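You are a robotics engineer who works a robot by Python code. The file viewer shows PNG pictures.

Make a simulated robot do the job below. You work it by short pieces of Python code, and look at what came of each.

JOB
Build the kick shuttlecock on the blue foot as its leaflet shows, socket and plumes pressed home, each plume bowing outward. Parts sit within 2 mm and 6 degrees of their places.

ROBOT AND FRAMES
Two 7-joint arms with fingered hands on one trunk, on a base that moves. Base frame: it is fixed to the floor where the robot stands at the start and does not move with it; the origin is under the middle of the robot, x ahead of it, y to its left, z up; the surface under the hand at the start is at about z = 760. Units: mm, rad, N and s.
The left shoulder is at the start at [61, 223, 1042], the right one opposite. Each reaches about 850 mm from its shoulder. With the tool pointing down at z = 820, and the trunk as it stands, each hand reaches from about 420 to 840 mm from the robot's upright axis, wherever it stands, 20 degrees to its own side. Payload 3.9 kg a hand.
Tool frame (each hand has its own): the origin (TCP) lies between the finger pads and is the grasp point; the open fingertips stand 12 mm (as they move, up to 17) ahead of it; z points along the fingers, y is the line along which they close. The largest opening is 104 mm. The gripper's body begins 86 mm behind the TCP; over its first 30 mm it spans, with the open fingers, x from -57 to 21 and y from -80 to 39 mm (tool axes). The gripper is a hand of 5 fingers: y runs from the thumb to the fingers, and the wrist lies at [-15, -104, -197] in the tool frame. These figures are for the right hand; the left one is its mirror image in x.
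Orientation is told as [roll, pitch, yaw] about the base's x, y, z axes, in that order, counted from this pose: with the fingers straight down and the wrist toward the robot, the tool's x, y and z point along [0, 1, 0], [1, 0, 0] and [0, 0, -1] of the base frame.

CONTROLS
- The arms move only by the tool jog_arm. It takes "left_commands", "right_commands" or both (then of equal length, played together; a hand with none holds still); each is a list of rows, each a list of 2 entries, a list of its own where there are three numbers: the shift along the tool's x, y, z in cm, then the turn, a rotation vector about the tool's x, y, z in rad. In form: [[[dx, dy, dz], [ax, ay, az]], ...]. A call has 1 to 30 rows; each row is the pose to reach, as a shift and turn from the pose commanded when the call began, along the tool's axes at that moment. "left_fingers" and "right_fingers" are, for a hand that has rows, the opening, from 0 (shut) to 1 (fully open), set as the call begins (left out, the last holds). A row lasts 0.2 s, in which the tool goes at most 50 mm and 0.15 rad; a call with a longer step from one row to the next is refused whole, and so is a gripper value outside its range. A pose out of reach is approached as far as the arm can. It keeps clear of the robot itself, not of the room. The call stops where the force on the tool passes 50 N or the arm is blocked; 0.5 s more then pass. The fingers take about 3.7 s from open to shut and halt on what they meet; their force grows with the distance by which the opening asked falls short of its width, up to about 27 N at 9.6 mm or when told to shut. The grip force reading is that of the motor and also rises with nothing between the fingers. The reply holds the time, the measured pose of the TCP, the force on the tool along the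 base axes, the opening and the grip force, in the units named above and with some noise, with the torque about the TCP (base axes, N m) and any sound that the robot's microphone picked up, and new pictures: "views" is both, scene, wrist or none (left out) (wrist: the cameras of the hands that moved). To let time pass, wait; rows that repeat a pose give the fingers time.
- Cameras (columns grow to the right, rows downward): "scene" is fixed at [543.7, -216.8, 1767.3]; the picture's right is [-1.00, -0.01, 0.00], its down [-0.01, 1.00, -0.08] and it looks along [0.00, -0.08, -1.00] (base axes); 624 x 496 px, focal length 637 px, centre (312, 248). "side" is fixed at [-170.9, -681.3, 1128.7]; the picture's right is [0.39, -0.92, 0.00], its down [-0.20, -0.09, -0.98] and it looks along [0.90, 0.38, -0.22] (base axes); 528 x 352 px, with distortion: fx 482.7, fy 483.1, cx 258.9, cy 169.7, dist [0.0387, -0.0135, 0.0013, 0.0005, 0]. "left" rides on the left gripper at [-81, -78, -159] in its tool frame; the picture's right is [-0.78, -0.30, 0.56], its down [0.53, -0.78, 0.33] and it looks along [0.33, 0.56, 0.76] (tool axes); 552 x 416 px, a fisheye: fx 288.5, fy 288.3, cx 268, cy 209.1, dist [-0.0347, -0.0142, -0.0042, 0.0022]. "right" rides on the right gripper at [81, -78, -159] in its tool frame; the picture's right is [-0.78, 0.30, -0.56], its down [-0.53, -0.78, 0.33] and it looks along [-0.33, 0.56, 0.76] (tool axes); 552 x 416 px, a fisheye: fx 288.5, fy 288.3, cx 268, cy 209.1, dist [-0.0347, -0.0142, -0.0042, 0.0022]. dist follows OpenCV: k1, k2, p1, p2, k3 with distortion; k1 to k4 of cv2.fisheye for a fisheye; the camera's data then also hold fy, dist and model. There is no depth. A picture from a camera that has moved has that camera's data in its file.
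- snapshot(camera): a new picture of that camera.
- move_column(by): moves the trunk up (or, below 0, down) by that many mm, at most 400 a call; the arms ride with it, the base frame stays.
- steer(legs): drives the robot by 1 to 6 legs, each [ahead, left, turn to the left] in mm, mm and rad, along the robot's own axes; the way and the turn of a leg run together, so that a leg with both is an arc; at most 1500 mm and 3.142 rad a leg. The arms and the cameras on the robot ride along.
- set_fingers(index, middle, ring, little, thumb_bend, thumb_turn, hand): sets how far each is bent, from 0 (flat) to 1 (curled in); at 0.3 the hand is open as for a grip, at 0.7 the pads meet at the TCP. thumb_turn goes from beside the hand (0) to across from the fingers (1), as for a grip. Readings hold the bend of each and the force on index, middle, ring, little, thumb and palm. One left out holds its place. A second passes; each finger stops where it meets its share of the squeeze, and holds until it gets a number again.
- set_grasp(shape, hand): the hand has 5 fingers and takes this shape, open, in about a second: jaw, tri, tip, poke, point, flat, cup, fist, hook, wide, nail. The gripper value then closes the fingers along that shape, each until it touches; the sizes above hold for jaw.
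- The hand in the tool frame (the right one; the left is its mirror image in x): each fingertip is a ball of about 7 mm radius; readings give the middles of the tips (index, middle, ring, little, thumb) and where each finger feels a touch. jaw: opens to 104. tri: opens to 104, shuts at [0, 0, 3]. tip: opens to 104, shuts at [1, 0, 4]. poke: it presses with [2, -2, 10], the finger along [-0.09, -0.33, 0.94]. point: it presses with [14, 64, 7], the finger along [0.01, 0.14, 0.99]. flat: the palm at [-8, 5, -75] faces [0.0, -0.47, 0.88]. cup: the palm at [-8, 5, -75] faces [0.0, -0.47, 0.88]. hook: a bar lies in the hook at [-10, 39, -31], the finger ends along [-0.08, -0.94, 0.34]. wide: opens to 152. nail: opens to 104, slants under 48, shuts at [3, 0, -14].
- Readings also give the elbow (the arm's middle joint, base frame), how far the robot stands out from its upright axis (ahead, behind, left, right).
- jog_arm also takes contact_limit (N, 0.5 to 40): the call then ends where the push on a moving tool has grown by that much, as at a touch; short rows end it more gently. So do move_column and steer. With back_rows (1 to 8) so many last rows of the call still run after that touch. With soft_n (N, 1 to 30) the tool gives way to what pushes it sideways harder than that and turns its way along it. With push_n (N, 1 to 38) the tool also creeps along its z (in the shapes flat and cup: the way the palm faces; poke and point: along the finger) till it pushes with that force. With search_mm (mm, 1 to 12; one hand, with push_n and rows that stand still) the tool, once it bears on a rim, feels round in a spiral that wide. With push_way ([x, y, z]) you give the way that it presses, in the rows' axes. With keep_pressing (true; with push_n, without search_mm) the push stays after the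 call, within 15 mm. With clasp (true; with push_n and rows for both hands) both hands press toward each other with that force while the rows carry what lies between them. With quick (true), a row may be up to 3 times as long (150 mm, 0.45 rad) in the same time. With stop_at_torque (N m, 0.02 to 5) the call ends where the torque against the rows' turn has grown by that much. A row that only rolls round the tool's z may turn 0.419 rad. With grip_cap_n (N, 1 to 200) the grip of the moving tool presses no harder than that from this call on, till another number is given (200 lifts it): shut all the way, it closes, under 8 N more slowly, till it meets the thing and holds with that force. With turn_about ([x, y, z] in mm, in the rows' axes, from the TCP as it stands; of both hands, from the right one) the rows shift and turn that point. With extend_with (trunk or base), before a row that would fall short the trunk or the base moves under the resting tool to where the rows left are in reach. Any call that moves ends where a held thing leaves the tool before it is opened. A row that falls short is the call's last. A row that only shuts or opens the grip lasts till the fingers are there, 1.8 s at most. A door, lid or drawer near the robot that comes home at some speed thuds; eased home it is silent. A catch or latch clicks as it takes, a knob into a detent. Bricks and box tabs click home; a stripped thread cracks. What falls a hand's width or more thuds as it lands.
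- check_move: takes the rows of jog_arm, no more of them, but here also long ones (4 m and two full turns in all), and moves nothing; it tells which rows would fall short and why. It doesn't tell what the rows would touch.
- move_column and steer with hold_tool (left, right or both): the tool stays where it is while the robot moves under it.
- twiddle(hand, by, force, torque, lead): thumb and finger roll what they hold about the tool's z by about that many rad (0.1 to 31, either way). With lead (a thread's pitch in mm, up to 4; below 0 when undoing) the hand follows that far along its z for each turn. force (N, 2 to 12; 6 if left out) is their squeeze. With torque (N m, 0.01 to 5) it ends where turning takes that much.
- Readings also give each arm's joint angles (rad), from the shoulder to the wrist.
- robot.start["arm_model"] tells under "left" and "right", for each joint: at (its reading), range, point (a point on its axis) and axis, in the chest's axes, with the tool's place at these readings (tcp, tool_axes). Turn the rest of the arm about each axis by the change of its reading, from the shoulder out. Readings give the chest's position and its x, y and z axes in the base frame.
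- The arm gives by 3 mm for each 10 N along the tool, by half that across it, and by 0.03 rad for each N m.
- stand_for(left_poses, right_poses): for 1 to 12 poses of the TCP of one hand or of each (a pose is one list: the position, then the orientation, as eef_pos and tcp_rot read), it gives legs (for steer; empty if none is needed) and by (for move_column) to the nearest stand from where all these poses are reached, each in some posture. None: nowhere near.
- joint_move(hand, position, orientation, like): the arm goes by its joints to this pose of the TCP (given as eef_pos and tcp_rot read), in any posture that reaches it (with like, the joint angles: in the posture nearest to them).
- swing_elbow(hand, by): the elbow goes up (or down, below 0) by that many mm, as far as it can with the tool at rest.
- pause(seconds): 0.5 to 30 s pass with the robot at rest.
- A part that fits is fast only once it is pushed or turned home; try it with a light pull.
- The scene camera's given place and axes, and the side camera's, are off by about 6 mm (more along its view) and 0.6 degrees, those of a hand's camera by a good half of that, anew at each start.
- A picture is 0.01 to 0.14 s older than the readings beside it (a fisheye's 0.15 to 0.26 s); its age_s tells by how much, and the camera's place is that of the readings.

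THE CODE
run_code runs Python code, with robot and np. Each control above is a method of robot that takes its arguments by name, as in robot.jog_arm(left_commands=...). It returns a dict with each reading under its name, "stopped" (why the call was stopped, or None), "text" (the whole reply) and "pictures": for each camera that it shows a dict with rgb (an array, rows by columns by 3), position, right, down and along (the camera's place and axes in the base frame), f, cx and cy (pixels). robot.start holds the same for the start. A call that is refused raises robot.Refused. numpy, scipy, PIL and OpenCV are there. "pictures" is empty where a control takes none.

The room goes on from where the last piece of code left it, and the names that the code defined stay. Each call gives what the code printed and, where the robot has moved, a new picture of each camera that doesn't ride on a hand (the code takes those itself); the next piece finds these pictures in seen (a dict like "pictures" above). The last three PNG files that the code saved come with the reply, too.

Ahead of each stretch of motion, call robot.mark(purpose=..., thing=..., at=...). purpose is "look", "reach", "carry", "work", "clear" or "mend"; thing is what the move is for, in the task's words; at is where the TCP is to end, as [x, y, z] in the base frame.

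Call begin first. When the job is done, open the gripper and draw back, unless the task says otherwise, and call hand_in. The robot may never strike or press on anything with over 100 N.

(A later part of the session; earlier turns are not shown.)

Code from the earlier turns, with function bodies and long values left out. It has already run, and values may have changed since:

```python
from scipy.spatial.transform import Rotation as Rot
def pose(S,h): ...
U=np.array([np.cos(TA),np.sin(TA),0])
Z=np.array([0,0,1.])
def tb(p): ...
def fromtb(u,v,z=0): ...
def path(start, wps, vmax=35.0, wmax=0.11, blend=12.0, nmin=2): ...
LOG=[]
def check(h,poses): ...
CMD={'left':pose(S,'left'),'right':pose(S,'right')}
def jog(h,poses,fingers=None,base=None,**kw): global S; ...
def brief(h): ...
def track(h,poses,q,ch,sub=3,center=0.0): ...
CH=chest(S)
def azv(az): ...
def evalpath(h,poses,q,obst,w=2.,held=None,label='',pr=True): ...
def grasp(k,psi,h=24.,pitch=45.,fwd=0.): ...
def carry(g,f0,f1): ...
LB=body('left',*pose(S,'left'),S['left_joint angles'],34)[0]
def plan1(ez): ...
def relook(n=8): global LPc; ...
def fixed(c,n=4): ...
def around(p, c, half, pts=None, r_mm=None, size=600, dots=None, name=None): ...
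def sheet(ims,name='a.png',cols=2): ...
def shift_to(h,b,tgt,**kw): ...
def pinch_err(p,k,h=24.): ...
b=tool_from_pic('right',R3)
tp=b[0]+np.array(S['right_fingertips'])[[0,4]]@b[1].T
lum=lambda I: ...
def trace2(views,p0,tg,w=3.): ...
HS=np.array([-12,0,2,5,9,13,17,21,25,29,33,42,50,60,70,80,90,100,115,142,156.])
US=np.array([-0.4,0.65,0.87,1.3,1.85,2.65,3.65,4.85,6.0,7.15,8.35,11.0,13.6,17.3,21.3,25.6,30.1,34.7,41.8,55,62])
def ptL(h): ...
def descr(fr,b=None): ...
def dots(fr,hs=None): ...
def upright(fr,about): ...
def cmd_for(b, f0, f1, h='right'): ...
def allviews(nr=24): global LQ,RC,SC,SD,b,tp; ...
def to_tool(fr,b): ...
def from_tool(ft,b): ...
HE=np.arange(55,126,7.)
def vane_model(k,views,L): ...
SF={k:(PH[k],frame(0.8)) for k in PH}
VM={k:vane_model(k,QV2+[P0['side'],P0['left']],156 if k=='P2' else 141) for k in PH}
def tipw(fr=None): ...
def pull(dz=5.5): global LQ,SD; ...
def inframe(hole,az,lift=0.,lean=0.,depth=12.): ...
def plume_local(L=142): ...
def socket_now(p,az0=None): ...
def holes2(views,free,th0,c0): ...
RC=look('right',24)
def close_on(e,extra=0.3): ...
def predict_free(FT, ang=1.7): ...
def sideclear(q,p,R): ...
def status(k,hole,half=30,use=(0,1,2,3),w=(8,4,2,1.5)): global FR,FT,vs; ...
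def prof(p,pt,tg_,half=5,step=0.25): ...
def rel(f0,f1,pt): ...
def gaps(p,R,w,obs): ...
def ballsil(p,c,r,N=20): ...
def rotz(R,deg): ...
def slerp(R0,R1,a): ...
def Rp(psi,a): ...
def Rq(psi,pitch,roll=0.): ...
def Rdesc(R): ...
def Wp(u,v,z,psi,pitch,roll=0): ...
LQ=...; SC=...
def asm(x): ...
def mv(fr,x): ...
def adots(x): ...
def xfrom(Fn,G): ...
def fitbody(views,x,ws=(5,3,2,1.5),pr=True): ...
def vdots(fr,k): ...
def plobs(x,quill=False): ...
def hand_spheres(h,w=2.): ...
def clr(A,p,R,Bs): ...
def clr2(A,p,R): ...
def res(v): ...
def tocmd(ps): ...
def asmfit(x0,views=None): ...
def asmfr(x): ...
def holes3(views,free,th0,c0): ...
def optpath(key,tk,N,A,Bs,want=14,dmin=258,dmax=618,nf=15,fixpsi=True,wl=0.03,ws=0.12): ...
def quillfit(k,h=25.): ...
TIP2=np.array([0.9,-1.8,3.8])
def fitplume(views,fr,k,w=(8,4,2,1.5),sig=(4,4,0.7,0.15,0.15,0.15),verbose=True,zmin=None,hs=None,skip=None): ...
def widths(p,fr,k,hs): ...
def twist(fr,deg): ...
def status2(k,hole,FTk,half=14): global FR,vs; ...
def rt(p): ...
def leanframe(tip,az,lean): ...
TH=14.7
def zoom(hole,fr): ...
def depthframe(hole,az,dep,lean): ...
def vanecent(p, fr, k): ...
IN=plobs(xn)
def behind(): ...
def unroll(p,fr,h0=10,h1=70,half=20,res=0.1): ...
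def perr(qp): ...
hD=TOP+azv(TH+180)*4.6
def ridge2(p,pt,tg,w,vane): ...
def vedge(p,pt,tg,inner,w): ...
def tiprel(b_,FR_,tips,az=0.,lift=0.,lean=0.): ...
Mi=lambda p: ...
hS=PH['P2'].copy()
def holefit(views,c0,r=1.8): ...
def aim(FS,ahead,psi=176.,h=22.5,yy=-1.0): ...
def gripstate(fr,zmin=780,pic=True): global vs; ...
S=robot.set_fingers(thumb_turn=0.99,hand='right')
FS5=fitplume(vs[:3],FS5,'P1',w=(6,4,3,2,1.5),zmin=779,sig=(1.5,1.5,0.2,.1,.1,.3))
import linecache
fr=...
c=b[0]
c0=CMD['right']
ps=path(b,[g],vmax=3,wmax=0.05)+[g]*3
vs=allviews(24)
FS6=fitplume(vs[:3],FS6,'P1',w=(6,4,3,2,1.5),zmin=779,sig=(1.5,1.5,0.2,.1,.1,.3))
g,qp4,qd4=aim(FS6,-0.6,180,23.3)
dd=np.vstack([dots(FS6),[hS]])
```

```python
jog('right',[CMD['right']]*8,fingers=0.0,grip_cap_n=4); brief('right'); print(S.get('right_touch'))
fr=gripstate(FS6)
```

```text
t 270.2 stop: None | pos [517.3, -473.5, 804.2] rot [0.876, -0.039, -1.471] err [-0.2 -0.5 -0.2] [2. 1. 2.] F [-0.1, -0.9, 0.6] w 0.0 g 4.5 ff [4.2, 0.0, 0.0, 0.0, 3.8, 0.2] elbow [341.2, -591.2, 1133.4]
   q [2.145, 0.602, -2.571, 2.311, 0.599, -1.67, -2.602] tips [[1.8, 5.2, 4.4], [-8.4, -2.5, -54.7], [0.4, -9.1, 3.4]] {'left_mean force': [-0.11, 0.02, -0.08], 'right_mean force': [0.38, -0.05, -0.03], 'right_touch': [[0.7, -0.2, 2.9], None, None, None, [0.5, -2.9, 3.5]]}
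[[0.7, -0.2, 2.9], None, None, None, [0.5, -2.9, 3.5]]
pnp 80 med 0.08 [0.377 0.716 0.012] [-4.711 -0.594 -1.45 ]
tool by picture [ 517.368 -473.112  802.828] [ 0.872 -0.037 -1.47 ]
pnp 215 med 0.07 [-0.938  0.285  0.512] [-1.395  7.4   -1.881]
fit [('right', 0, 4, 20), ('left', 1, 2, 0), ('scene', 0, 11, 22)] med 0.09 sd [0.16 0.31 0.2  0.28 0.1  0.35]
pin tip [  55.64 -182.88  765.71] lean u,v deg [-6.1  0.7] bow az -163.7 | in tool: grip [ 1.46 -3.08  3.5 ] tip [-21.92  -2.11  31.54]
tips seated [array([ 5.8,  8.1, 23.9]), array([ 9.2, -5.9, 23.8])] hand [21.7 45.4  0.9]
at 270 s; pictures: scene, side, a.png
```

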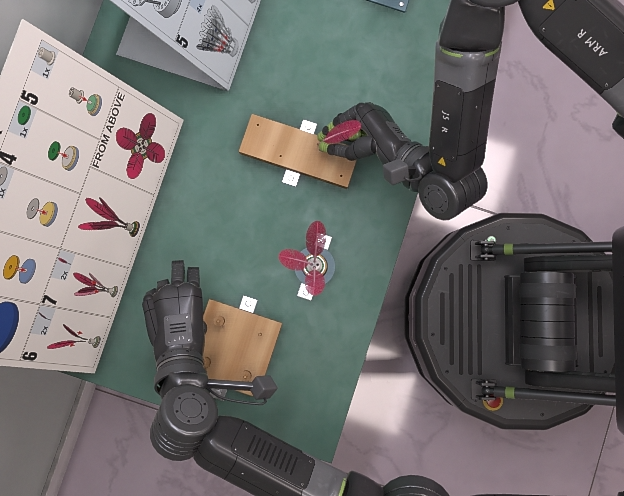

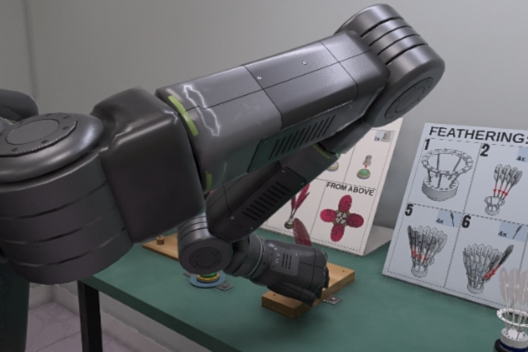

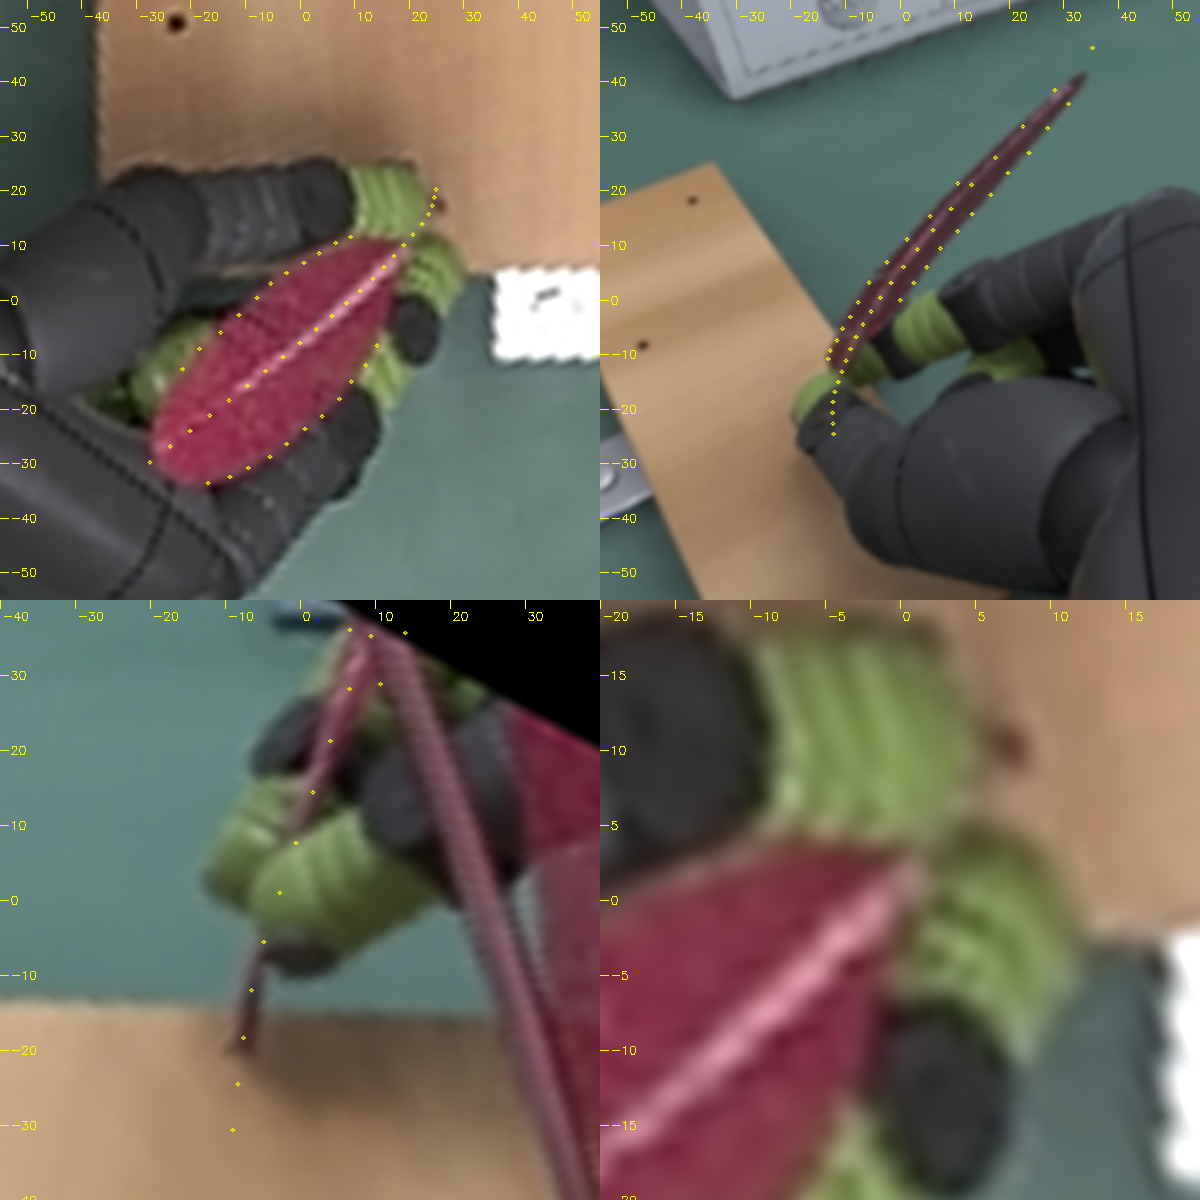

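```python
FS7=fr
g,qp4,qd4=aim(FS7,-0.3,170.5,23.6,yy=-2.2)
robot.mark(purpose='mend',thing='fourth plume',at=[float(x) for x in g[0]])
c0=CMD['right']; off=c0[0]-b[0]; dR=b[1].T@c0[1]
ps=[b]*3+path(b,[g],vmax=4,wmax=0.07)+[g]*3
jog('right',tocmd(ps),fingers=0.12); brief('right')
vs=allviews(24); fr=FS7
for w_ in ((20,14,10,6,4),(10,6,4,2,1.5)): fr=fitplume(vs[:3],fr,'P1',w=w_,zmin=779,sig=(1.5,1.5,0.2,.1,.1,.3),verbose=w_[-1]<2)
descr(fr,b); FS7=fr
g,qp4,qd4=aim(FS7,-0.5,170.5,23.6); perr(qp4); print(Rdesc(g[1]),Rdesc(b[1]))
print(tiprel(b,FS7,[[1.9,5.1,3.8],[0.6,-8.5,2.6]])[0])
dd=np.vstack([dots(fr),vdots(fr,'P1')]); c=b[0]
sheet([around(SC,c+Z*30-U*20,55,dots=dd),around(RC,c+Z*50-U*20,55,dots=dd),around(LQ,c-Z*5,40,dots=dd),around(SC,c,20,dots=np.vstack([tp,dots(fr)]))],'a.png')
```

```text
t 274.0 stop: None | pos [517.9, -469.9, 804.1] rot [0.883, 0.02, -1.827] err [ 0.7  1.1 -0.4] [-3. -0.  3.] F [0.3, 0.2, 0.2] w 12.3 g 0.0 ff [0.0, 0.0, 0.1, 0.0, 0.0, 0.0] elbow [366.1, -569.3, 1108.0]
   q [2.033, 0.525, -2.347, 2.152, 0.946, -1.836, -2.449] tips [[0.7, 14.1, 3.5], [-7.8, -4.6, -47.4], [0.7, -15.1, 3.1]] {'left_mean force': [-0.05, 0.06, -0.04], 'right_mean force': [-0.25, 0.05, 0.21]}
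pnp 86 med 0.06 [ 1.429  0.488 -0.287] [-4.492 -1.429  0.723]
tool by picture [ 517.059 -470.5    802.535] [ 0.882  0.026 -1.827]
pnp 216 med 0.07 [-0.828  0.207  0.442] [-1.308  7.22  -1.474]
fit [('right', 0, 8, 6), ('left', 0, 1, 0), ('scene', 4, 10, 22)] med 0.12 sd [0.28 0.3  0.22 1.03 0.45 2.08]
pin tip [  55.46 -183.93  765.63] lean u,v deg [-6.1  2.8] bow az -166.1 | in tool: grip [ 1.12 -2.09  3.1 ] tip [-22.23   0.22  31.08]
along 0.30 y -0.28 ahead -0.21 square -2.3
[ 0.1 39.7 -0.4] [ 2.8 39.5  1.5]
[array([ 8. ,  7.2, 23.9]), array([ 7.1, -6.4, 24.9])]
at 274 s; pictures: scene, side, a.png
```

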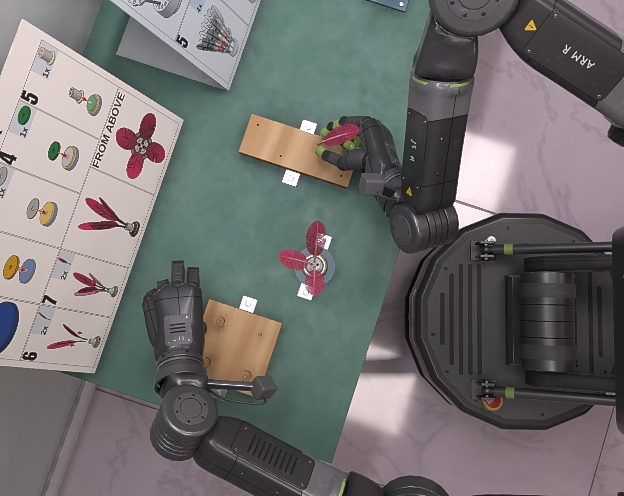

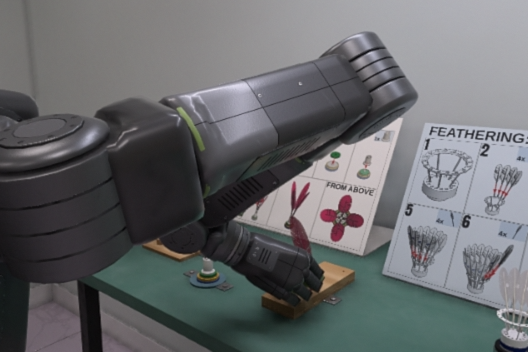

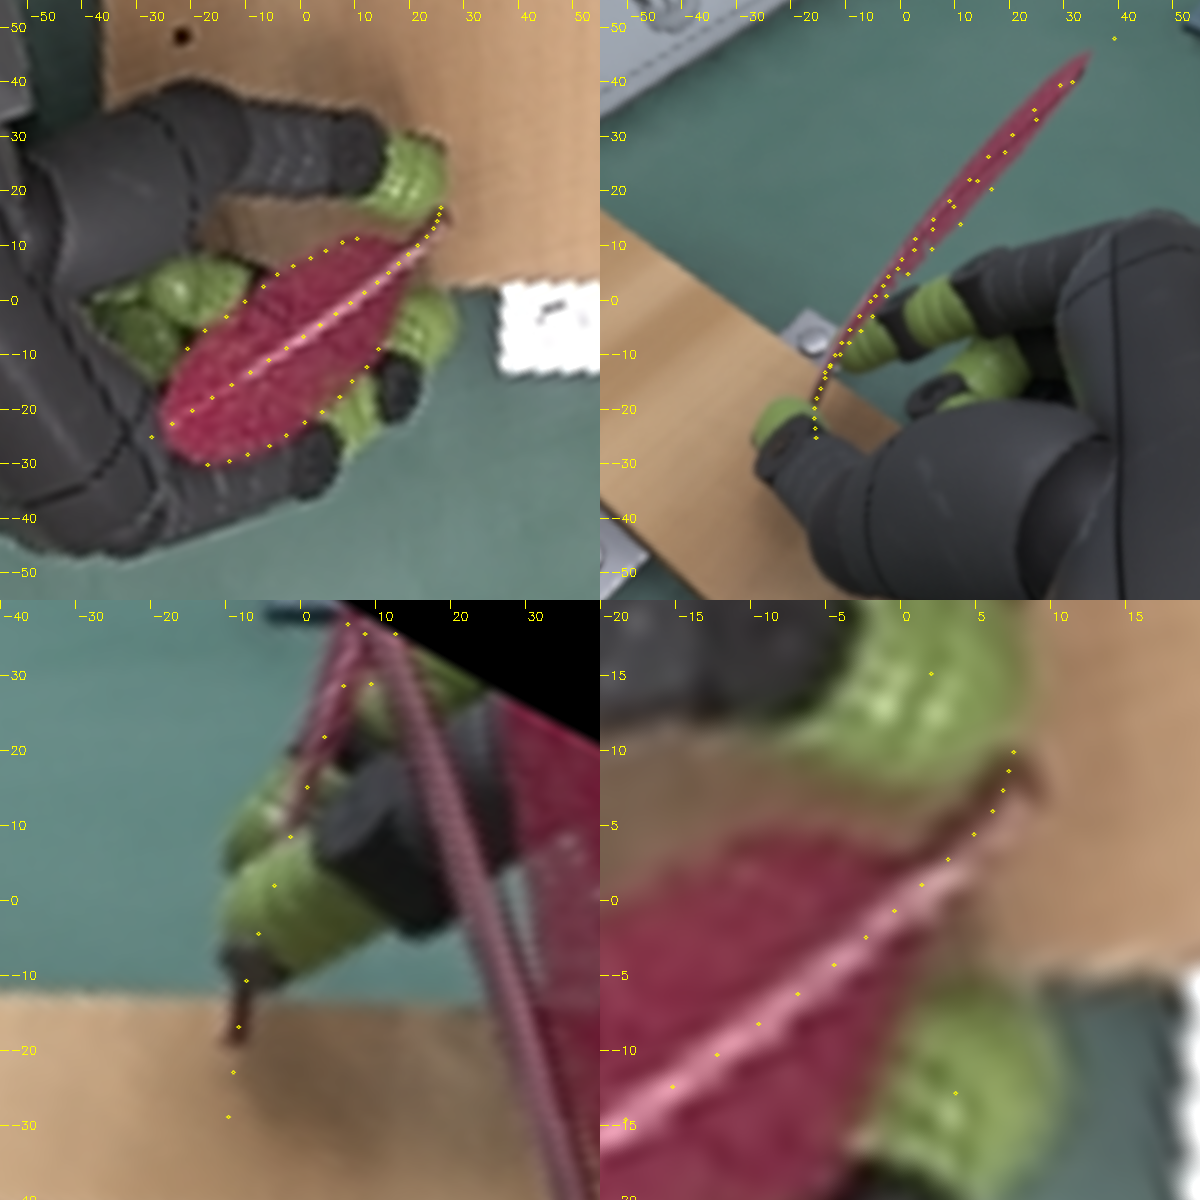

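```python
def spin(fr,d,h=40):
    p=fr[0]+fr[1]@ptL(h)[0]; a=fr[1]@(ptL(90)-ptL(0))[0]; a/=np.linalg.norm(a); M=Rot.from_rotvec(a*np.radians(d)).as_matrix(); return p+M@(fr[0]-p),M@fr[1]
cands=[]
for az in (190,195,200):
  for ln in (4,5.5):
    f0=depthframe(hS,az,12,ln); M=Rot.from_rotvec(azv(az)*np.radians(4)).as_matrix(); f0=(hS+M@(f0[0]-hS),M@f0[1])
    for w_ in ((14,10,6,4),(6,4,2,1.5)): f0=fitplume(vs[:3],f0,'P1',w=w_,zmin=779,sig=(1.5,1.5,0.2,.1,.1,.3),verbose=w_[-1]<2)
    descr(f0,b); cands.append(f0)
```

```text
fit [('right', 0, 6, 11), ('left', 0, 1, 0), ('scene', 4, 10, 22)] med 0.05 sd [0.21 0.25 0.2  0.26 0.13 0.43]
pin tip [  55.   -184.77  765.68] lean u,v deg [-5.8  4.3] bow az -162.5 | in tool: grip [ 1.03 -1.97  2.88] tip [-22.49   1.04  30.65]
fit [('right', 0, 7, 5), ('left', 1, 1, 0), ('scene', 3, 10, 22)] med 0.11 sd [0.19 0.27 0.21 0.79 0.26 1.69]
pin tip [  55.34 -184.09  765.46] lean u,v deg [-5.9  3.1] bow az -165.6 | in tool: grip [ 1.   -2.07  3.19] tip [-22.43   0.38  31.09]
fit [('right', 0, 8, 6), ('left', 0, 1, 0), ('scene', 4, 10, 22)] med 0.11 sd [0.28 0.3  0.22 0.99 0.46 2.03]
pin tip [  55.31 -184.18  765.59] lean u,v deg [-6.   3.1] bow az -165.7 | in tool: grip [ 1.05 -1.99  3.06] tip [-22.35   0.47  30.98]
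fit [('right', 0, 6, 10), ('left', 0, 1, 0), ('scene', 4, 10, 22)] med 0.05 sd [0.2  0.25 0.2  0.26 0.13 0.41]
pin tip [  55.04 -184.82  765.46] lean u,v deg [-5.8  4.3] bow az -162.3 | in tool: grip [ 0.9  -1.94  3.06] tip [-22.63   1.09  30.82]
fit [('right', 0, 6, 11), ('left', 0, 1, 0), ('scene', 4, 10, 22)] med 0.05 sd [0.2  0.25 0.2  0.26 0.13 0.43]
pin tip [  55.01 -184.82  765.6 ] lean u,v deg [-5.8  4.3] bow az -162.5 | in tool: grip [ 0.98 -1.94  2.94] tip [-22.54   1.1   30.7 ]
fit [('right', 0, 6, 10), ('left', 0, 1, 0), ('scene', 4, 10, 22)] med 0.05 sd [0.2  0.25 0.2  0.26 0.13 0.41]
pin tip [  55.08 -184.78  765.43] lean u,v deg [-5.8  4.3] bow az -162.4 | in tool: grip [ 0.89 -1.96  3.11] tip [-22.63   1.06  30.87]
at 274 s; pictures: none, as the robot has not moved
```

```python
FS7=cands[4]
g,qp4,qd4=aim(FS7,-0.5,170.5,23.6); perr(qp4); print(Rdesc(g[1]),Rdesc(b[1]))
print(tiprel(b,FS7,[[1.9,5.1,3.8],[0.6,-8.5,2.6]])[0])
```

```text
along 0.35 y -0.11 ahead -0.41 square -3.0
[ 3.6 40.3 -2.1] [ 2.8 39.5  1.5]
[array([ 8.3,  7.1, 23.7]), array([ 6.5, -6.4, 25. ])]
at 274 s; pictures: none, as the robot has not moved
```

```python
jog('right',[CMD['right']]*8,fingers=0.0,grip_cap_n=4); brief('right'); print(S.get('right_touch'))
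fr=gripstate(FS7)
for d in (-6,6):
    f0=spin(fr,d)
    for w_ in ((8,6,4),(4,3,2,1.5)): f0=fitplume(vs[:3],f0,'P1',w=w_,zmin=779,sig=(1.5,1.5,0.2,.1,.1,.3),verbose=w_[-1]<2)
    descr(f0,b); print(tiprel(b,f0,[S['right_fingertips'][i] for i in (0,4)])[0])
```

```text
t 276.4 stop: None | pos [517.6, -469.9, 804.3] rot [0.883, 0.022, -1.827] err [ 0.4  1.1 -0.2] [-1. -1.  3.] F [-0.9, 0.4, -0.9] w 0.1 g 2.6 ff [0.1, 0.1, 0.0, 0.0, 0.0, 0.1] elbow [366.1, -569.3, 1108.0]
   q [2.033, 0.525, -2.347, 2.154, 0.946, -1.836, -2.449] tips [[1.8, 3.6, 3.9], [-8.5, -4.3, -52.9], [-1.5, -6.5, 3.3]] {'left_mean force': [-0.01, -0.02, 0.01], 'right_mean force': [-0.39, 0.0, -0.12]}
None
pnp 77 med 0.07 [ 1.634  0.261 -0.046] [-5.838 -2.28   1.326]
tool by picture [ 516.838 -470.562  802.47 ] [ 0.883  0.027 -1.826]
pnp 213 med 0.07 [-0.962  0.294  0.488] [-1.31   7.711 -2.009]
fit [('right', 0, 2, 19), ('left', 1, 2, 0), ('scene', 0, 5, 21)] med 0.11 sd [0.26 0.55 0.2  0.41 0.19 0.47]
pin tip [  54.52 -183.43  764.97] lean u,v deg [5.2 5.4] bow az -153.4 | in tool: grip [ 5.35 -3.39  8.3 ] tip [-23.17  -0.35  30.9 ]
tips seated [array([15.6,  4.1, 23.1]), array([13.6, -6.3, 21.9])] hand [-8.8 33.9  6.7]
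fit [('right', 0, 2, 19), ('left', 1, 2, 0), ('scene', 0, 5, 21)] med 0.12 sd [0.27 0.56 0.2  0.41 0.19 0.47]
pin tip [  54.47 -183.51  765.  ] lean u,v deg [5.2 5.4] bow az -153.5 | in tool: grip [ 5.35 -3.34  8.27] tip [-23.18  -0.28  30.84]
[array([15.5,  4. , 23.1]), array([13.6, -6.4, 21.9])]
fit [('right', 0, 2, 18), ('left', 1, 2, 0), ('scene', 0, 5, 21)] med 0.12 sd [0.27 0.56 0.2  0.43 0.19 0.47]
pin tip [  54.52 -183.67  764.98] lean u,v deg [5.2 5.5] bow az -153.5 | in tool: grip [ 5.35 -3.22  8.29] tip [-23.17  -0.11  30.88]
[array([15.5,  3.9, 23.1]), array([13.6, -6.5, 21.9])]
at 276 s; pictures: scene, side, a.png
```

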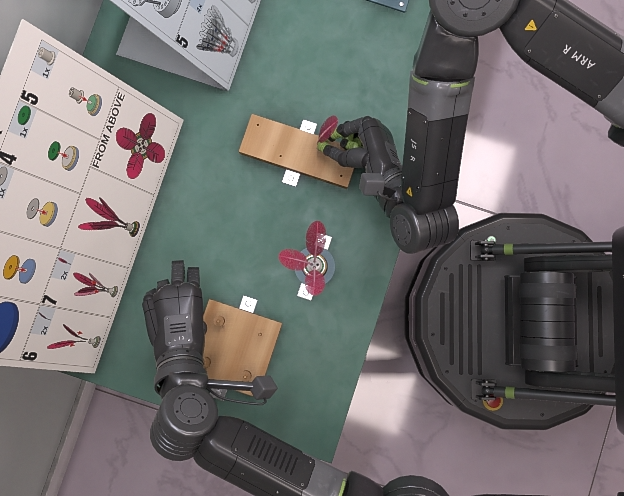

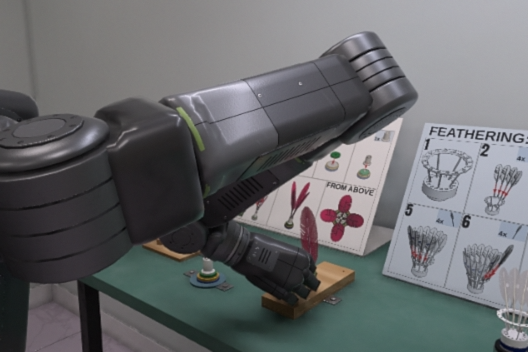

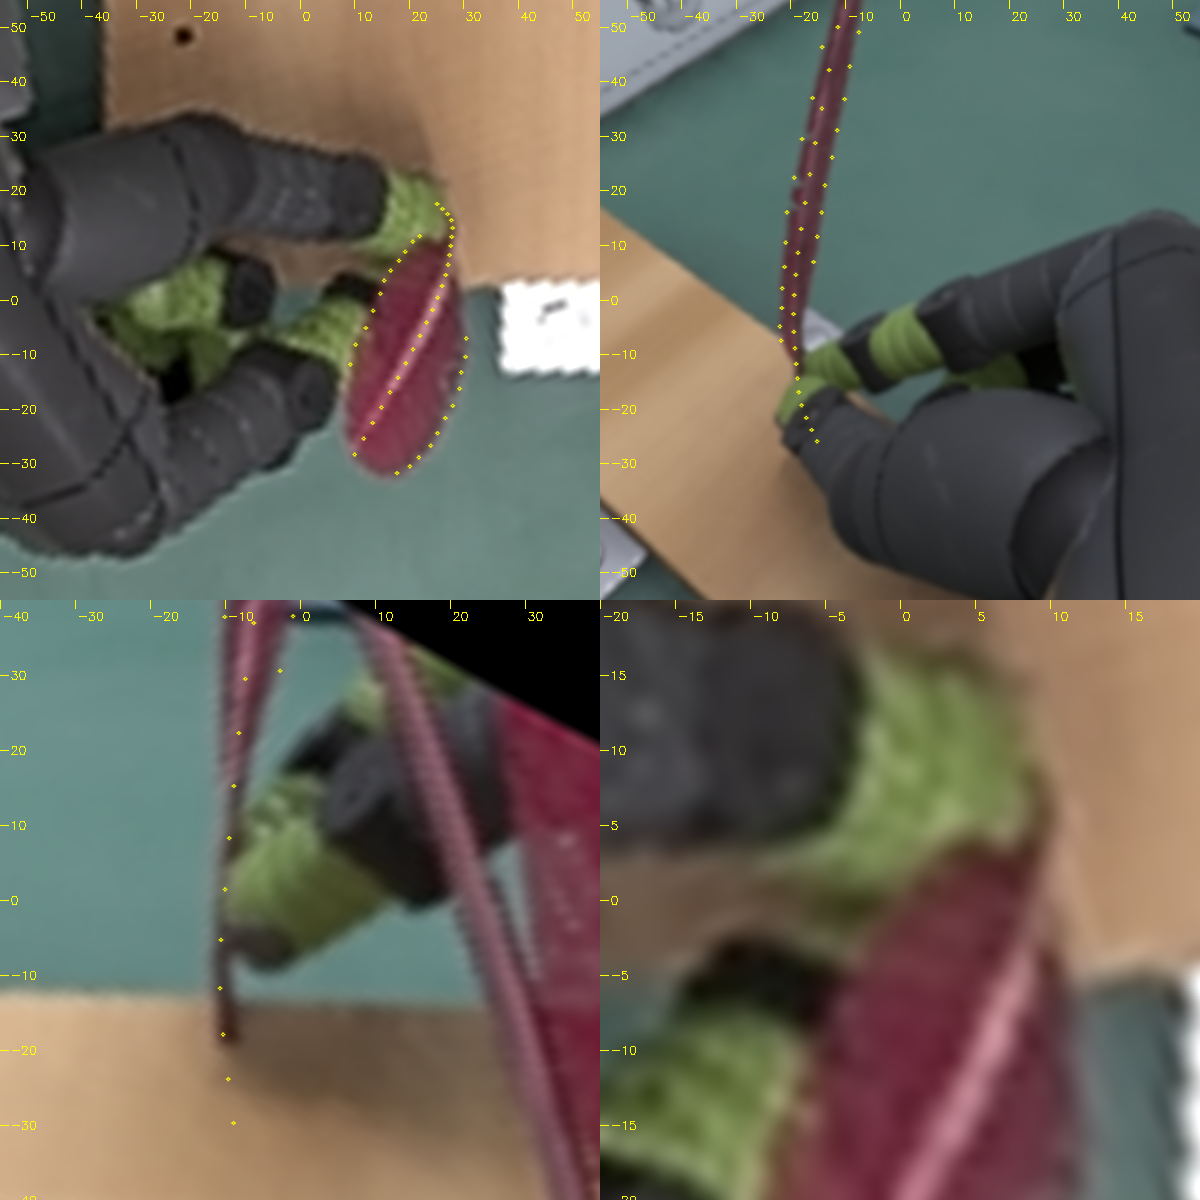

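```python
FS8=fr
c0=CMD['right']; off=c0[0]-b[0]; dR=b[1].T@c0[1]
def aim(FS,ahead,psi=180.,h=22.5,yy=-1.0,pitch=41):
    g=carry(grasp('P1',psi,h,pitch,fwd=0),SF['P1'],FS); qp=FS[0]+FS[1]@ptL(h)[0]; qd_=FS[1]@(ptL(h+4)-ptL(h-4))[0]; qd_/=np.linalg.norm(qd_); n=np.cross(qd_,g[1][:,1])
    return (qp-g[1]@np.array([TIP2[0],yy,TIP2[2]])-n*ahead,g[1]),qp,qd_
descr(SF['P1'])
Fe=depthframe(hS,204,12,5.5)
for pitch in (41,35,30,25,20):
    g,qp,qd=aim(Fe,0,180,24,pitch=pitch)
    ps=path(b,[g],vmax=5,wmax=0.08); print(pitch,Rdesc(g[1]),'cross',np.degrees(np.arccos(-qd@g[1][:,2])).round(1))
    check('right',tocmd(ps)); q=evalpath('right',ps,np.array(S['right_joint angles']),{**IN,'left':LB},w=12); print(q.round(2))
    t=carry(g,Fe,inframe(hD,TH+180,0,0)); ps2=path(g,[(g[0]+Z*40,g[1]),(fromtb(-42,-60,846),t[1]),(t[0]+azv(194.7)*14+Z*18,t[1])],vmax=20)
    q=evalpath('right',ps2,q,{**IN,'left':LB},w=0); print(q.round(2),Rdesc(t[1]))
for i in (72,73,74):
    s=LOG[i][0]; print(Rdesc(pose(s,'right')[1]))
print(HE,VM['P1'][1][:,1].round(1),VM['P1'][1][:,0].round(1)); print(HS,US)
```

```text
pin tip [   4.6  -147.01  765.5 ] lean u,v deg [4.8 0.1] bow az 0.8 
41 [23.2 40.3  0. ] cross 32.9
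every row is in reach
 7 ik True margin 0.06 j 3 elbow [ -88. -377. 1118.] {'table': (26.4, 'little', 0), 'stand': (11.6, 'little', 0)}
[ 2.11  0.69 -2.51  2.31  0.56 -1.66 -2.67]
 15 ik True margin 0.07 j 3 elbow [ -95. -163. 1158.] {'table': (35.3, 'little', 0), 'stand': (22.8, 'thumb', 0), 'in1': (8.4, 'thumb', 14), 'in2': (10.3, 'index', 14), 'in3': (23.7, 'index', 14)}
[ 2.15  0.03 -2.16  1.98  1.36 -1.79 -2.52] [13.9 45.8 -0.1]
35 [23.2 34.3  0. ] cross 38.9
every row is in reach
 7 ik True margin 0.02 j 3 elbow [ -84. -371. 1107.] {'table': (21.2, 'little', 6), 'stand': (10.0, 'little', 3)}
[ 2.06  0.67 -2.54  2.32  0.45 -1.72 -2.56]
 15 ik True margin 0.04 j 3 elbow [ -96. -153. 1150.] {'table': (27.9, 'little', 0), 'stand': (18.0, 'little', 0), 'in1': (8.5, 'thumb', 14), 'in2': (10.3, 'index', 14), 'in3': (23.7, 'index', 14)}
[ 2.12 -0.   -2.18  2.01  1.29 -1.84 -2.4 ] [13.9 39.8 -0.1]
30 [23.2 29.3  0. ] cross 43.9
every row is in reach
 7 ik True margin 0.01 j 3 elbow [ -80. -369. 1093.] {'table': (15.1, 'little', 6), 'stand': (6.7, 'little', 3)}
[ 2.01  0.66 -2.55  2.31  0.35 -1.79 -2.49]
 15 ik True margin 0.01 j 6 elbow [ -99. -141. 1147.] {'table': (21.8, 'little', 0), 'stand': (13.2, 'little', 0), 'in1': (8.6, 'thumb', 14), 'in2': (10.3, 'index', 14), 'in3': (23.7, 'index', 14)}
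[ 2.11 -0.04 -2.22  2.02  1.26 -1.86 -2.31] [13.9 34.8 -0.1]
25 [23.2 24.3  0. ] cross 48.9
every row is in reach
 8 ik True margin 0.01 j 3 elbow [ -77. -368. 1077.] {'table': (9.2, 'little', 7), 'stand': (3.1, 'little', 4)}
[ 1.95  0.66 -2.55  2.3   0.26 -1.85 -2.43]
 15 ik True margin 0.01 j 6 elbow [-105. -126. 1144.] {'table': (15.8, 'little', 0), 'stand': (8.8, 'little', 0), 'in1': (8.6, 'thumb', 14), 'in2': (10.3, 'index', 14), 'in3': (23.7, 'index', 14)}
[ 2.11 -0.09 -2.27  2.02  1.24 -1.88 -2.2 ] [13.9 29.8 -0.1]
20 [23.2 19.3  0. ] cross 53.9
every row is in reach
 9 ik True margin 0.01 j 3 elbow [ -75. -366. 1061.] {'table': (3.4, 'little', 8), 'stand': (-0.1, 'little', 5)}
[ 1.88  0.66 -2.55  2.28  0.17 -1.92 -2.38]
 15 ik True margin 0.01 j 6 elbow [-111. -111. 1141.] {'table': (10.0, 'little', 0), 'stand': (5.2, 'little', 0), 'in1': (8.7, 'thumb', 14), 'in2': (10.3, 'index', 14), 'in3': (23.8, 'index', 14)}
[ 2.11 -0.14 -2.32  2.02  1.22 -1.89 -2.11] [13.9 24.8 -0.1]
[178.5  45.3   0.1]
[178.5  45.3   0.1]
[-179.1   45.3    0.1]
[ 55.  62.  69.  76.  83.  90.  97. 104. 111. 118. 125.] [11.4 12.8 13.3 14.2 14.7 14.4 14.4 14.1 13.2 12.2 10.4] [16.6 19.3 22.3 24.9 28.4 31.6 35.  38.  41.7 44.7 48.1]
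[-12.   0.   2.   5.   9.  13.  17.  21.  25.  29.  33.  42.  50.  60.  70.  80.  90. 100. 115. 142. 156.] [-0.4   0.65  0.87  1.3   1.85  2.65  3.65  4.85  6.    7.15  8.35 11.   13.6  17.3  21.3  25.6  30.1  34.7  41.8  55.   62.  ]
at 276 s; pictures: scene, side
```

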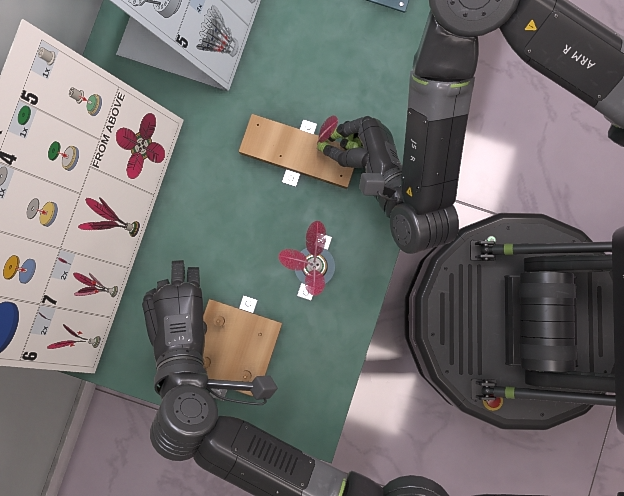

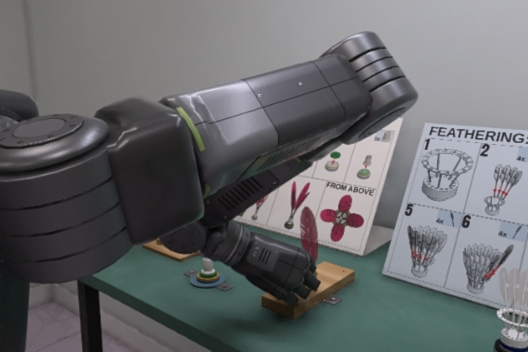

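```python
Fe=depthframe(hS,203,12,5.3); M=Rot.from_rotvec(azv(203)*np.radians(2.5)).as_matrix(); Fe=(hS+M@(Fe[0]-hS),M@Fe[1]); descr(Fe)
g,qp4,qd4=aim(Fe,0.0,180,24,yy=-2.0,pitch=31)
robot.mark(purpose='mend',thing='fourth plume',at=[float(x) for x in g[0]])
ps=[b]*3+path(b,[g],vmax=4,wmax=0.07)+[g]*3
if check('right',tocmd(ps)):
    jog('right',tocmd(ps),fingers=0.12); brief('right')
def standfit(f0,spins=(-5,0,5),zmin=779):
    import io,contextlib,re
    out=[]
    for d in spins:
        f=spin(f0,d)
        f=fitplume(vs[:3],f,'P1',w=(20,14,10,6,4),zmin=zmin,sig=(1.5,1.5,0.2,.1,.1,.3),verbose=False)
        buf=io.StringIO()
        with contextlib.redirect_stdout(buf): f=fitplume(vs[:3],f,'P1',w=(6,4,2,1.5),zmin=zmin,sig=(1.5,1.5,0.2,.1,.1,.3))
        t=buf.getvalue(); print(t,end=''); descr(f,b); out.append((float(re.search(r'med ([\d.]+)',t).group(1)),f))
    return min(out,key=lambda x:x[0])[1]
vs=allviews(24); FS8=standfit(Fe)
g,qp4,qd4=aim(FS8,0,180,24,pitch=31); perr(qp4); print(Rdesc(g[1]),Rdesc(b[1]))
print(tiprel(b,FS8,[[1.9,5.1,3.8],[0.6,-8.5,2.6]])[0])
dd=np.vstack([dots(FS8),vdots(FS8,'P1')]); c=b[0]
sheet([around(SC,c+Z*30-U*20,55,dots=dd),around(RC,c+Z*50-U*20,55,dots=dd),around(LQ,c-Z*5,40,dots=dd),around(SC,c,20,dots=np.vstack([tp,dots(FS8)]))],'a.png')
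```

```text
pin tip [  55.72 -183.26  765.51] lean u,v deg [-5.8  0.2] bow az -156.8 
every row is in reach
t 280.2 stop: None | pos [518.0, -473.6, 803.7] rot [1.041, -0.045, -1.489] err [ 0.5 -0.1 -1. ] [ 3. -2.  3.] F [-0.7, -0.4, -0.1] w 13.1 g 0.0 ff [0.1, 0.1, 0.1, 0.1, 0.1, 0.0] elbow [351.8, -592.9, 1099.2]
   q [2.03, 0.606, -2.562, 2.309, 0.431, -1.824, -2.471] tips [[1.1, 13.4, 4.6], [-7.3, -3.8, -46.8], [0.2, -14.1, 2.6]] {'left_mean force': [0.08, 0.26, -0.07], 'right_mean force': [-0.01, 0.17, -0.1]}
pnp 75 med 0.05 [ 0.693 -0.259 -1.165] [-6.2    0.411  0.441]
tool by picture [ 517.311 -473.121  802.59 ] [ 1.037 -0.041 -1.488]
pnp 217 med 0.13 [-0.926  0.267  0.347] [-1.279  7.392 -1.782]
fit [('right', 0, 8, 19), ('left', 1, 2, 0), ('scene', 4, 10, 22)] med 0.06 sd [0.14 0.16 0.2  0.2  0.1  0.39]
pin tip [  55.47 -183.11  765.49] lean u,v deg [-6.2  1.2] bow az -156.2 | in tool: grip [ 0.82 -2.96  3.52] tip [-26.88  -2.32  27.31]
fit [('right', 0, 8, 19), ('left', 1, 2, 0), ('scene', 4, 10, 22)] med 0.06 sd [0.14 0.16 0.2  0.2  0.11 0.39]
pin tip [  55.48 -183.11  765.47] lean u,v deg [-6.2  1.2] bow az -156.2 | in tool: grip [ 0.8  -2.96  3.54] tip [-26.9   -2.32  27.32]
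fit [('right', 0, 8, 19), ('left', 1, 2, 0), ('scene', 4, 10, 22)] med 0.06 sd [0.15 0.16 0.2  0.2  0.11 0.39]
pin tip [  55.48 -183.08  765.44] lean u,v deg [-6.2  1.2] bow az -156.2 | in tool: grip [ 0.79 -2.97  3.56] tip [-26.92  -2.34  27.35]
along 0.16 y -1.16 ahead -0.25 square -0.8
[22.6 30.6 -3.6] [22.2 30.6 -2.4]
[array([ 7. ,  8.1, 24.9]), array([ 8.4, -5.6, 24.9])]
at 280 s; pictures: scene, side, a.png
```

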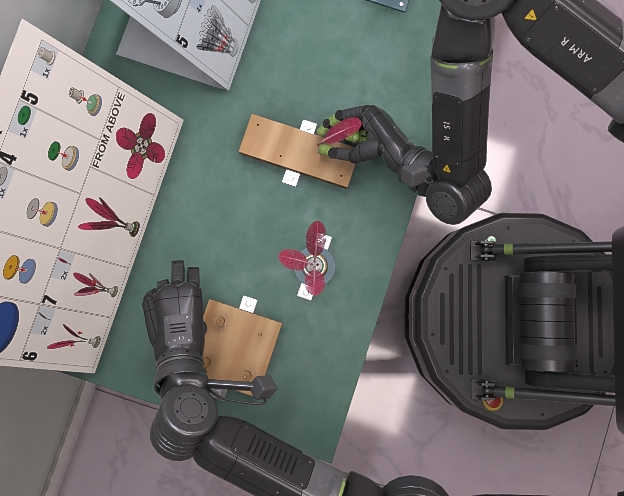

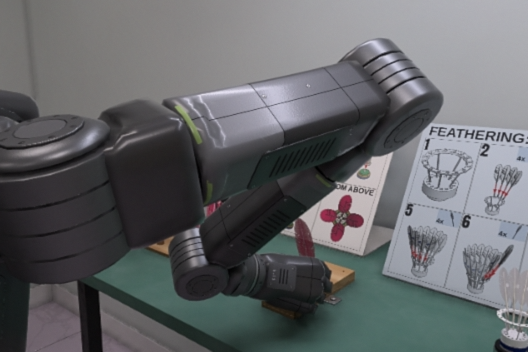

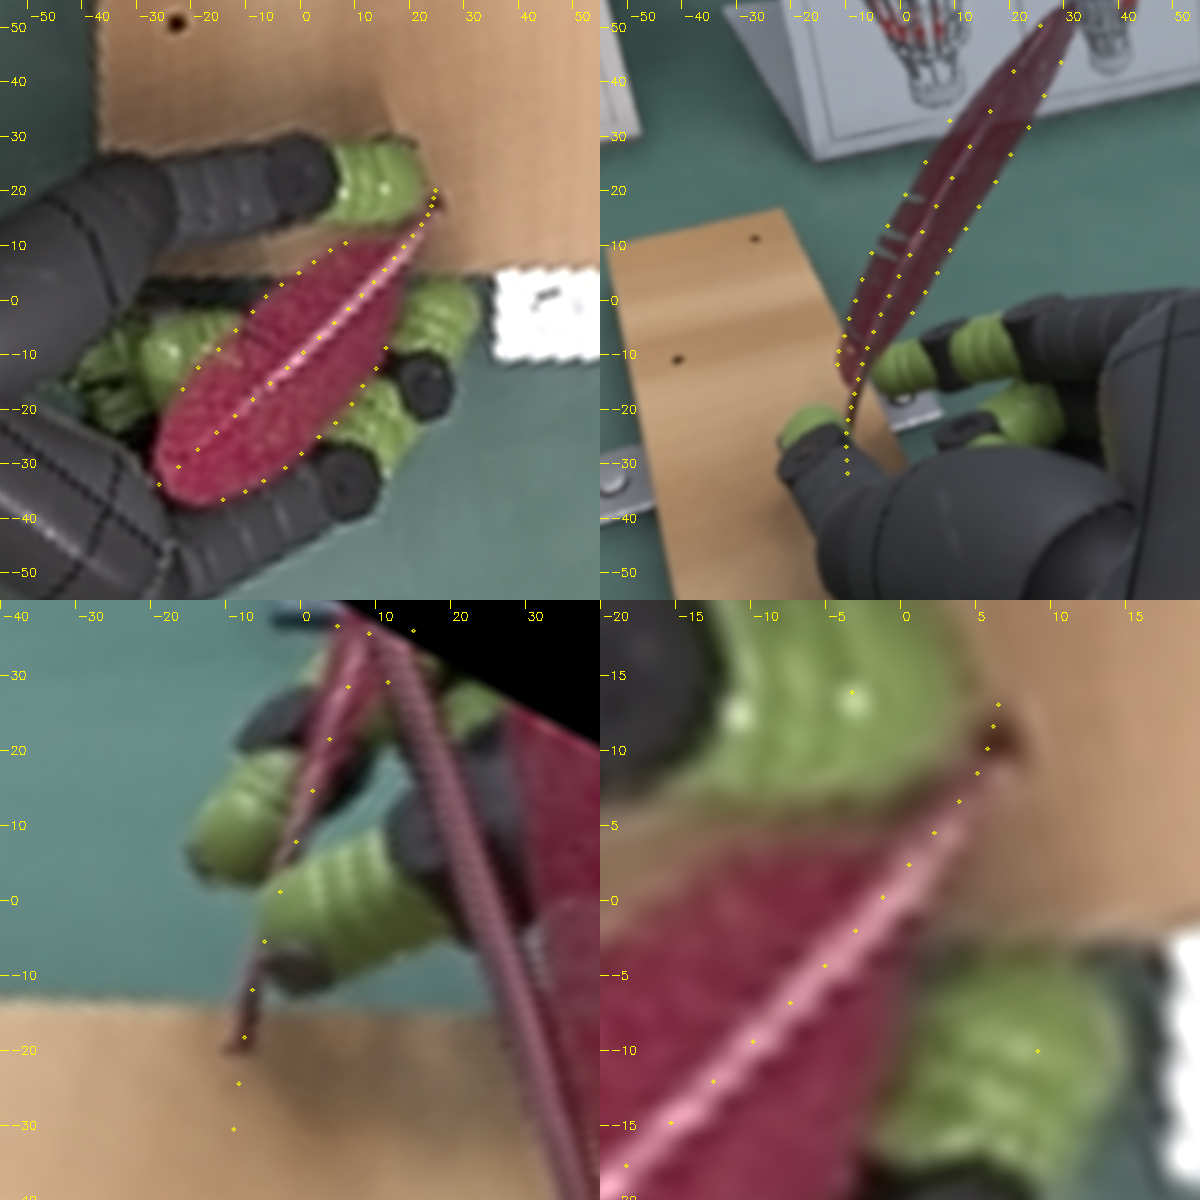

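```python
jog('right',[CMD['right']]*8,fingers=0.0,grip_cap_n=4); brief('right'); print(S.get('right_touch'))
fr=gripstate(FS8)
fr=standfit(fr); print(tiprel(b,fr,[S['right_fingertips'][i] for i in (0,4)])[0])
```

```text
t 282.2 stop: None | pos [518.1, -473.5, 803.8] rot [1.041, -0.045, -1.489] err [ 0.6 -0.  -0.9] [ 3. -2.  3.] F [0.0, -0.6, 0.9] w 0.2 g 3.0 ff [4.2, 0.1, 0.0, 0.0, 4.2, 0.0] elbow [351.8, -592.9, 1099.2]
   q [2.03, 0.604, -2.562, 2.309, 0.431, -1.822, -2.471] tips [[2.2, 3.3, 3.9], [-8.0, -3.7, -53.9], [0.2, -9.2, 3.5]] {'left_mean force': [0.17, 0.03, -0.07], 'right_mean force': [-0.02, 0.22, -0.08], 'right_touch': [[2.3, 0.0, 2.0], None, None, None, [1.0, -5.0, 4.0]]}
[[2.3, 0.0, 2.0], None, None, None, [1.0, -5.0, 4.0]]
pnp 74 med 0.08 [ 0.781  0.142 -0.742] [-4.735 -0.369  1.446]
tool by picture [ 517.68  -473.087  802.333] [ 1.039 -0.042 -1.489]
pnp 215 med 0.13 [-0.953  0.332  0.473] [-1.381  7.541 -1.932]
fit [('right', 0, 10, 19), ('left', 2, 3, 0), ('scene', 0, 10, 22)] med 0.1 sd [0.18 0.22 0.2  0.28 0.16 0.55]
pin tip [  55.4  -182.49  765.33] lean u,v deg [-4.3  1. ] bow az -170.7 | in tool: grip [ 1.53 -3.75  4.16] tip [-26.94  -2.93  27.02]
tips seated [array([ 5.9,  6.8, 25.1]), array([10.2, -5. , 23.7])] hand [27.7 34.1  0.2]
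fit [('right', 0, 10, 19), ('left', 2, 3, 0), ('scene', 0, 10, 22)] med 0.1 sd [0.18 0.22 0.2  0.27 0.16 0.55]
pin tip [  55.39 -182.5   765.37] lean u,v deg [-4.3  1. ] bow az -170.7 | in tool: grip [ 1.55 -3.74  4.13] tip [-26.91  -2.92  26.99]
fit [('right', 0, 10, 19), ('left', 2, 3, 0), ('scene', 0, 10, 22)] med 0.11 sd [0.18 0.22 0.2  0.27 0.16 0.56]
pin tip [  55.46 -182.52  765.37] lean u,v deg [-4.3  1. ] bow az -170.7 | in tool: grip [ 1.57 -3.72  4.16] tip [-26.88  -2.88  27.03]
fit [('right', 0, 10, 19), ('left', 2, 3, 0), ('scene', 0, 10, 22)] med 0.1 sd [0.18 0.22 0.2  0.27 0.16 0.55]
pin tip [  55.38 -182.47  765.36] lean u,v deg [-4.3  1. ] bow az -170.7 | in tool: grip [ 1.55 -3.77  4.13] tip [-26.91  -2.96  26.99]
[array([ 5.9,  6.8, 25. ]), array([10.1, -5. , 23.6])]
at 282 s; pictures: scene, side, a.png
```

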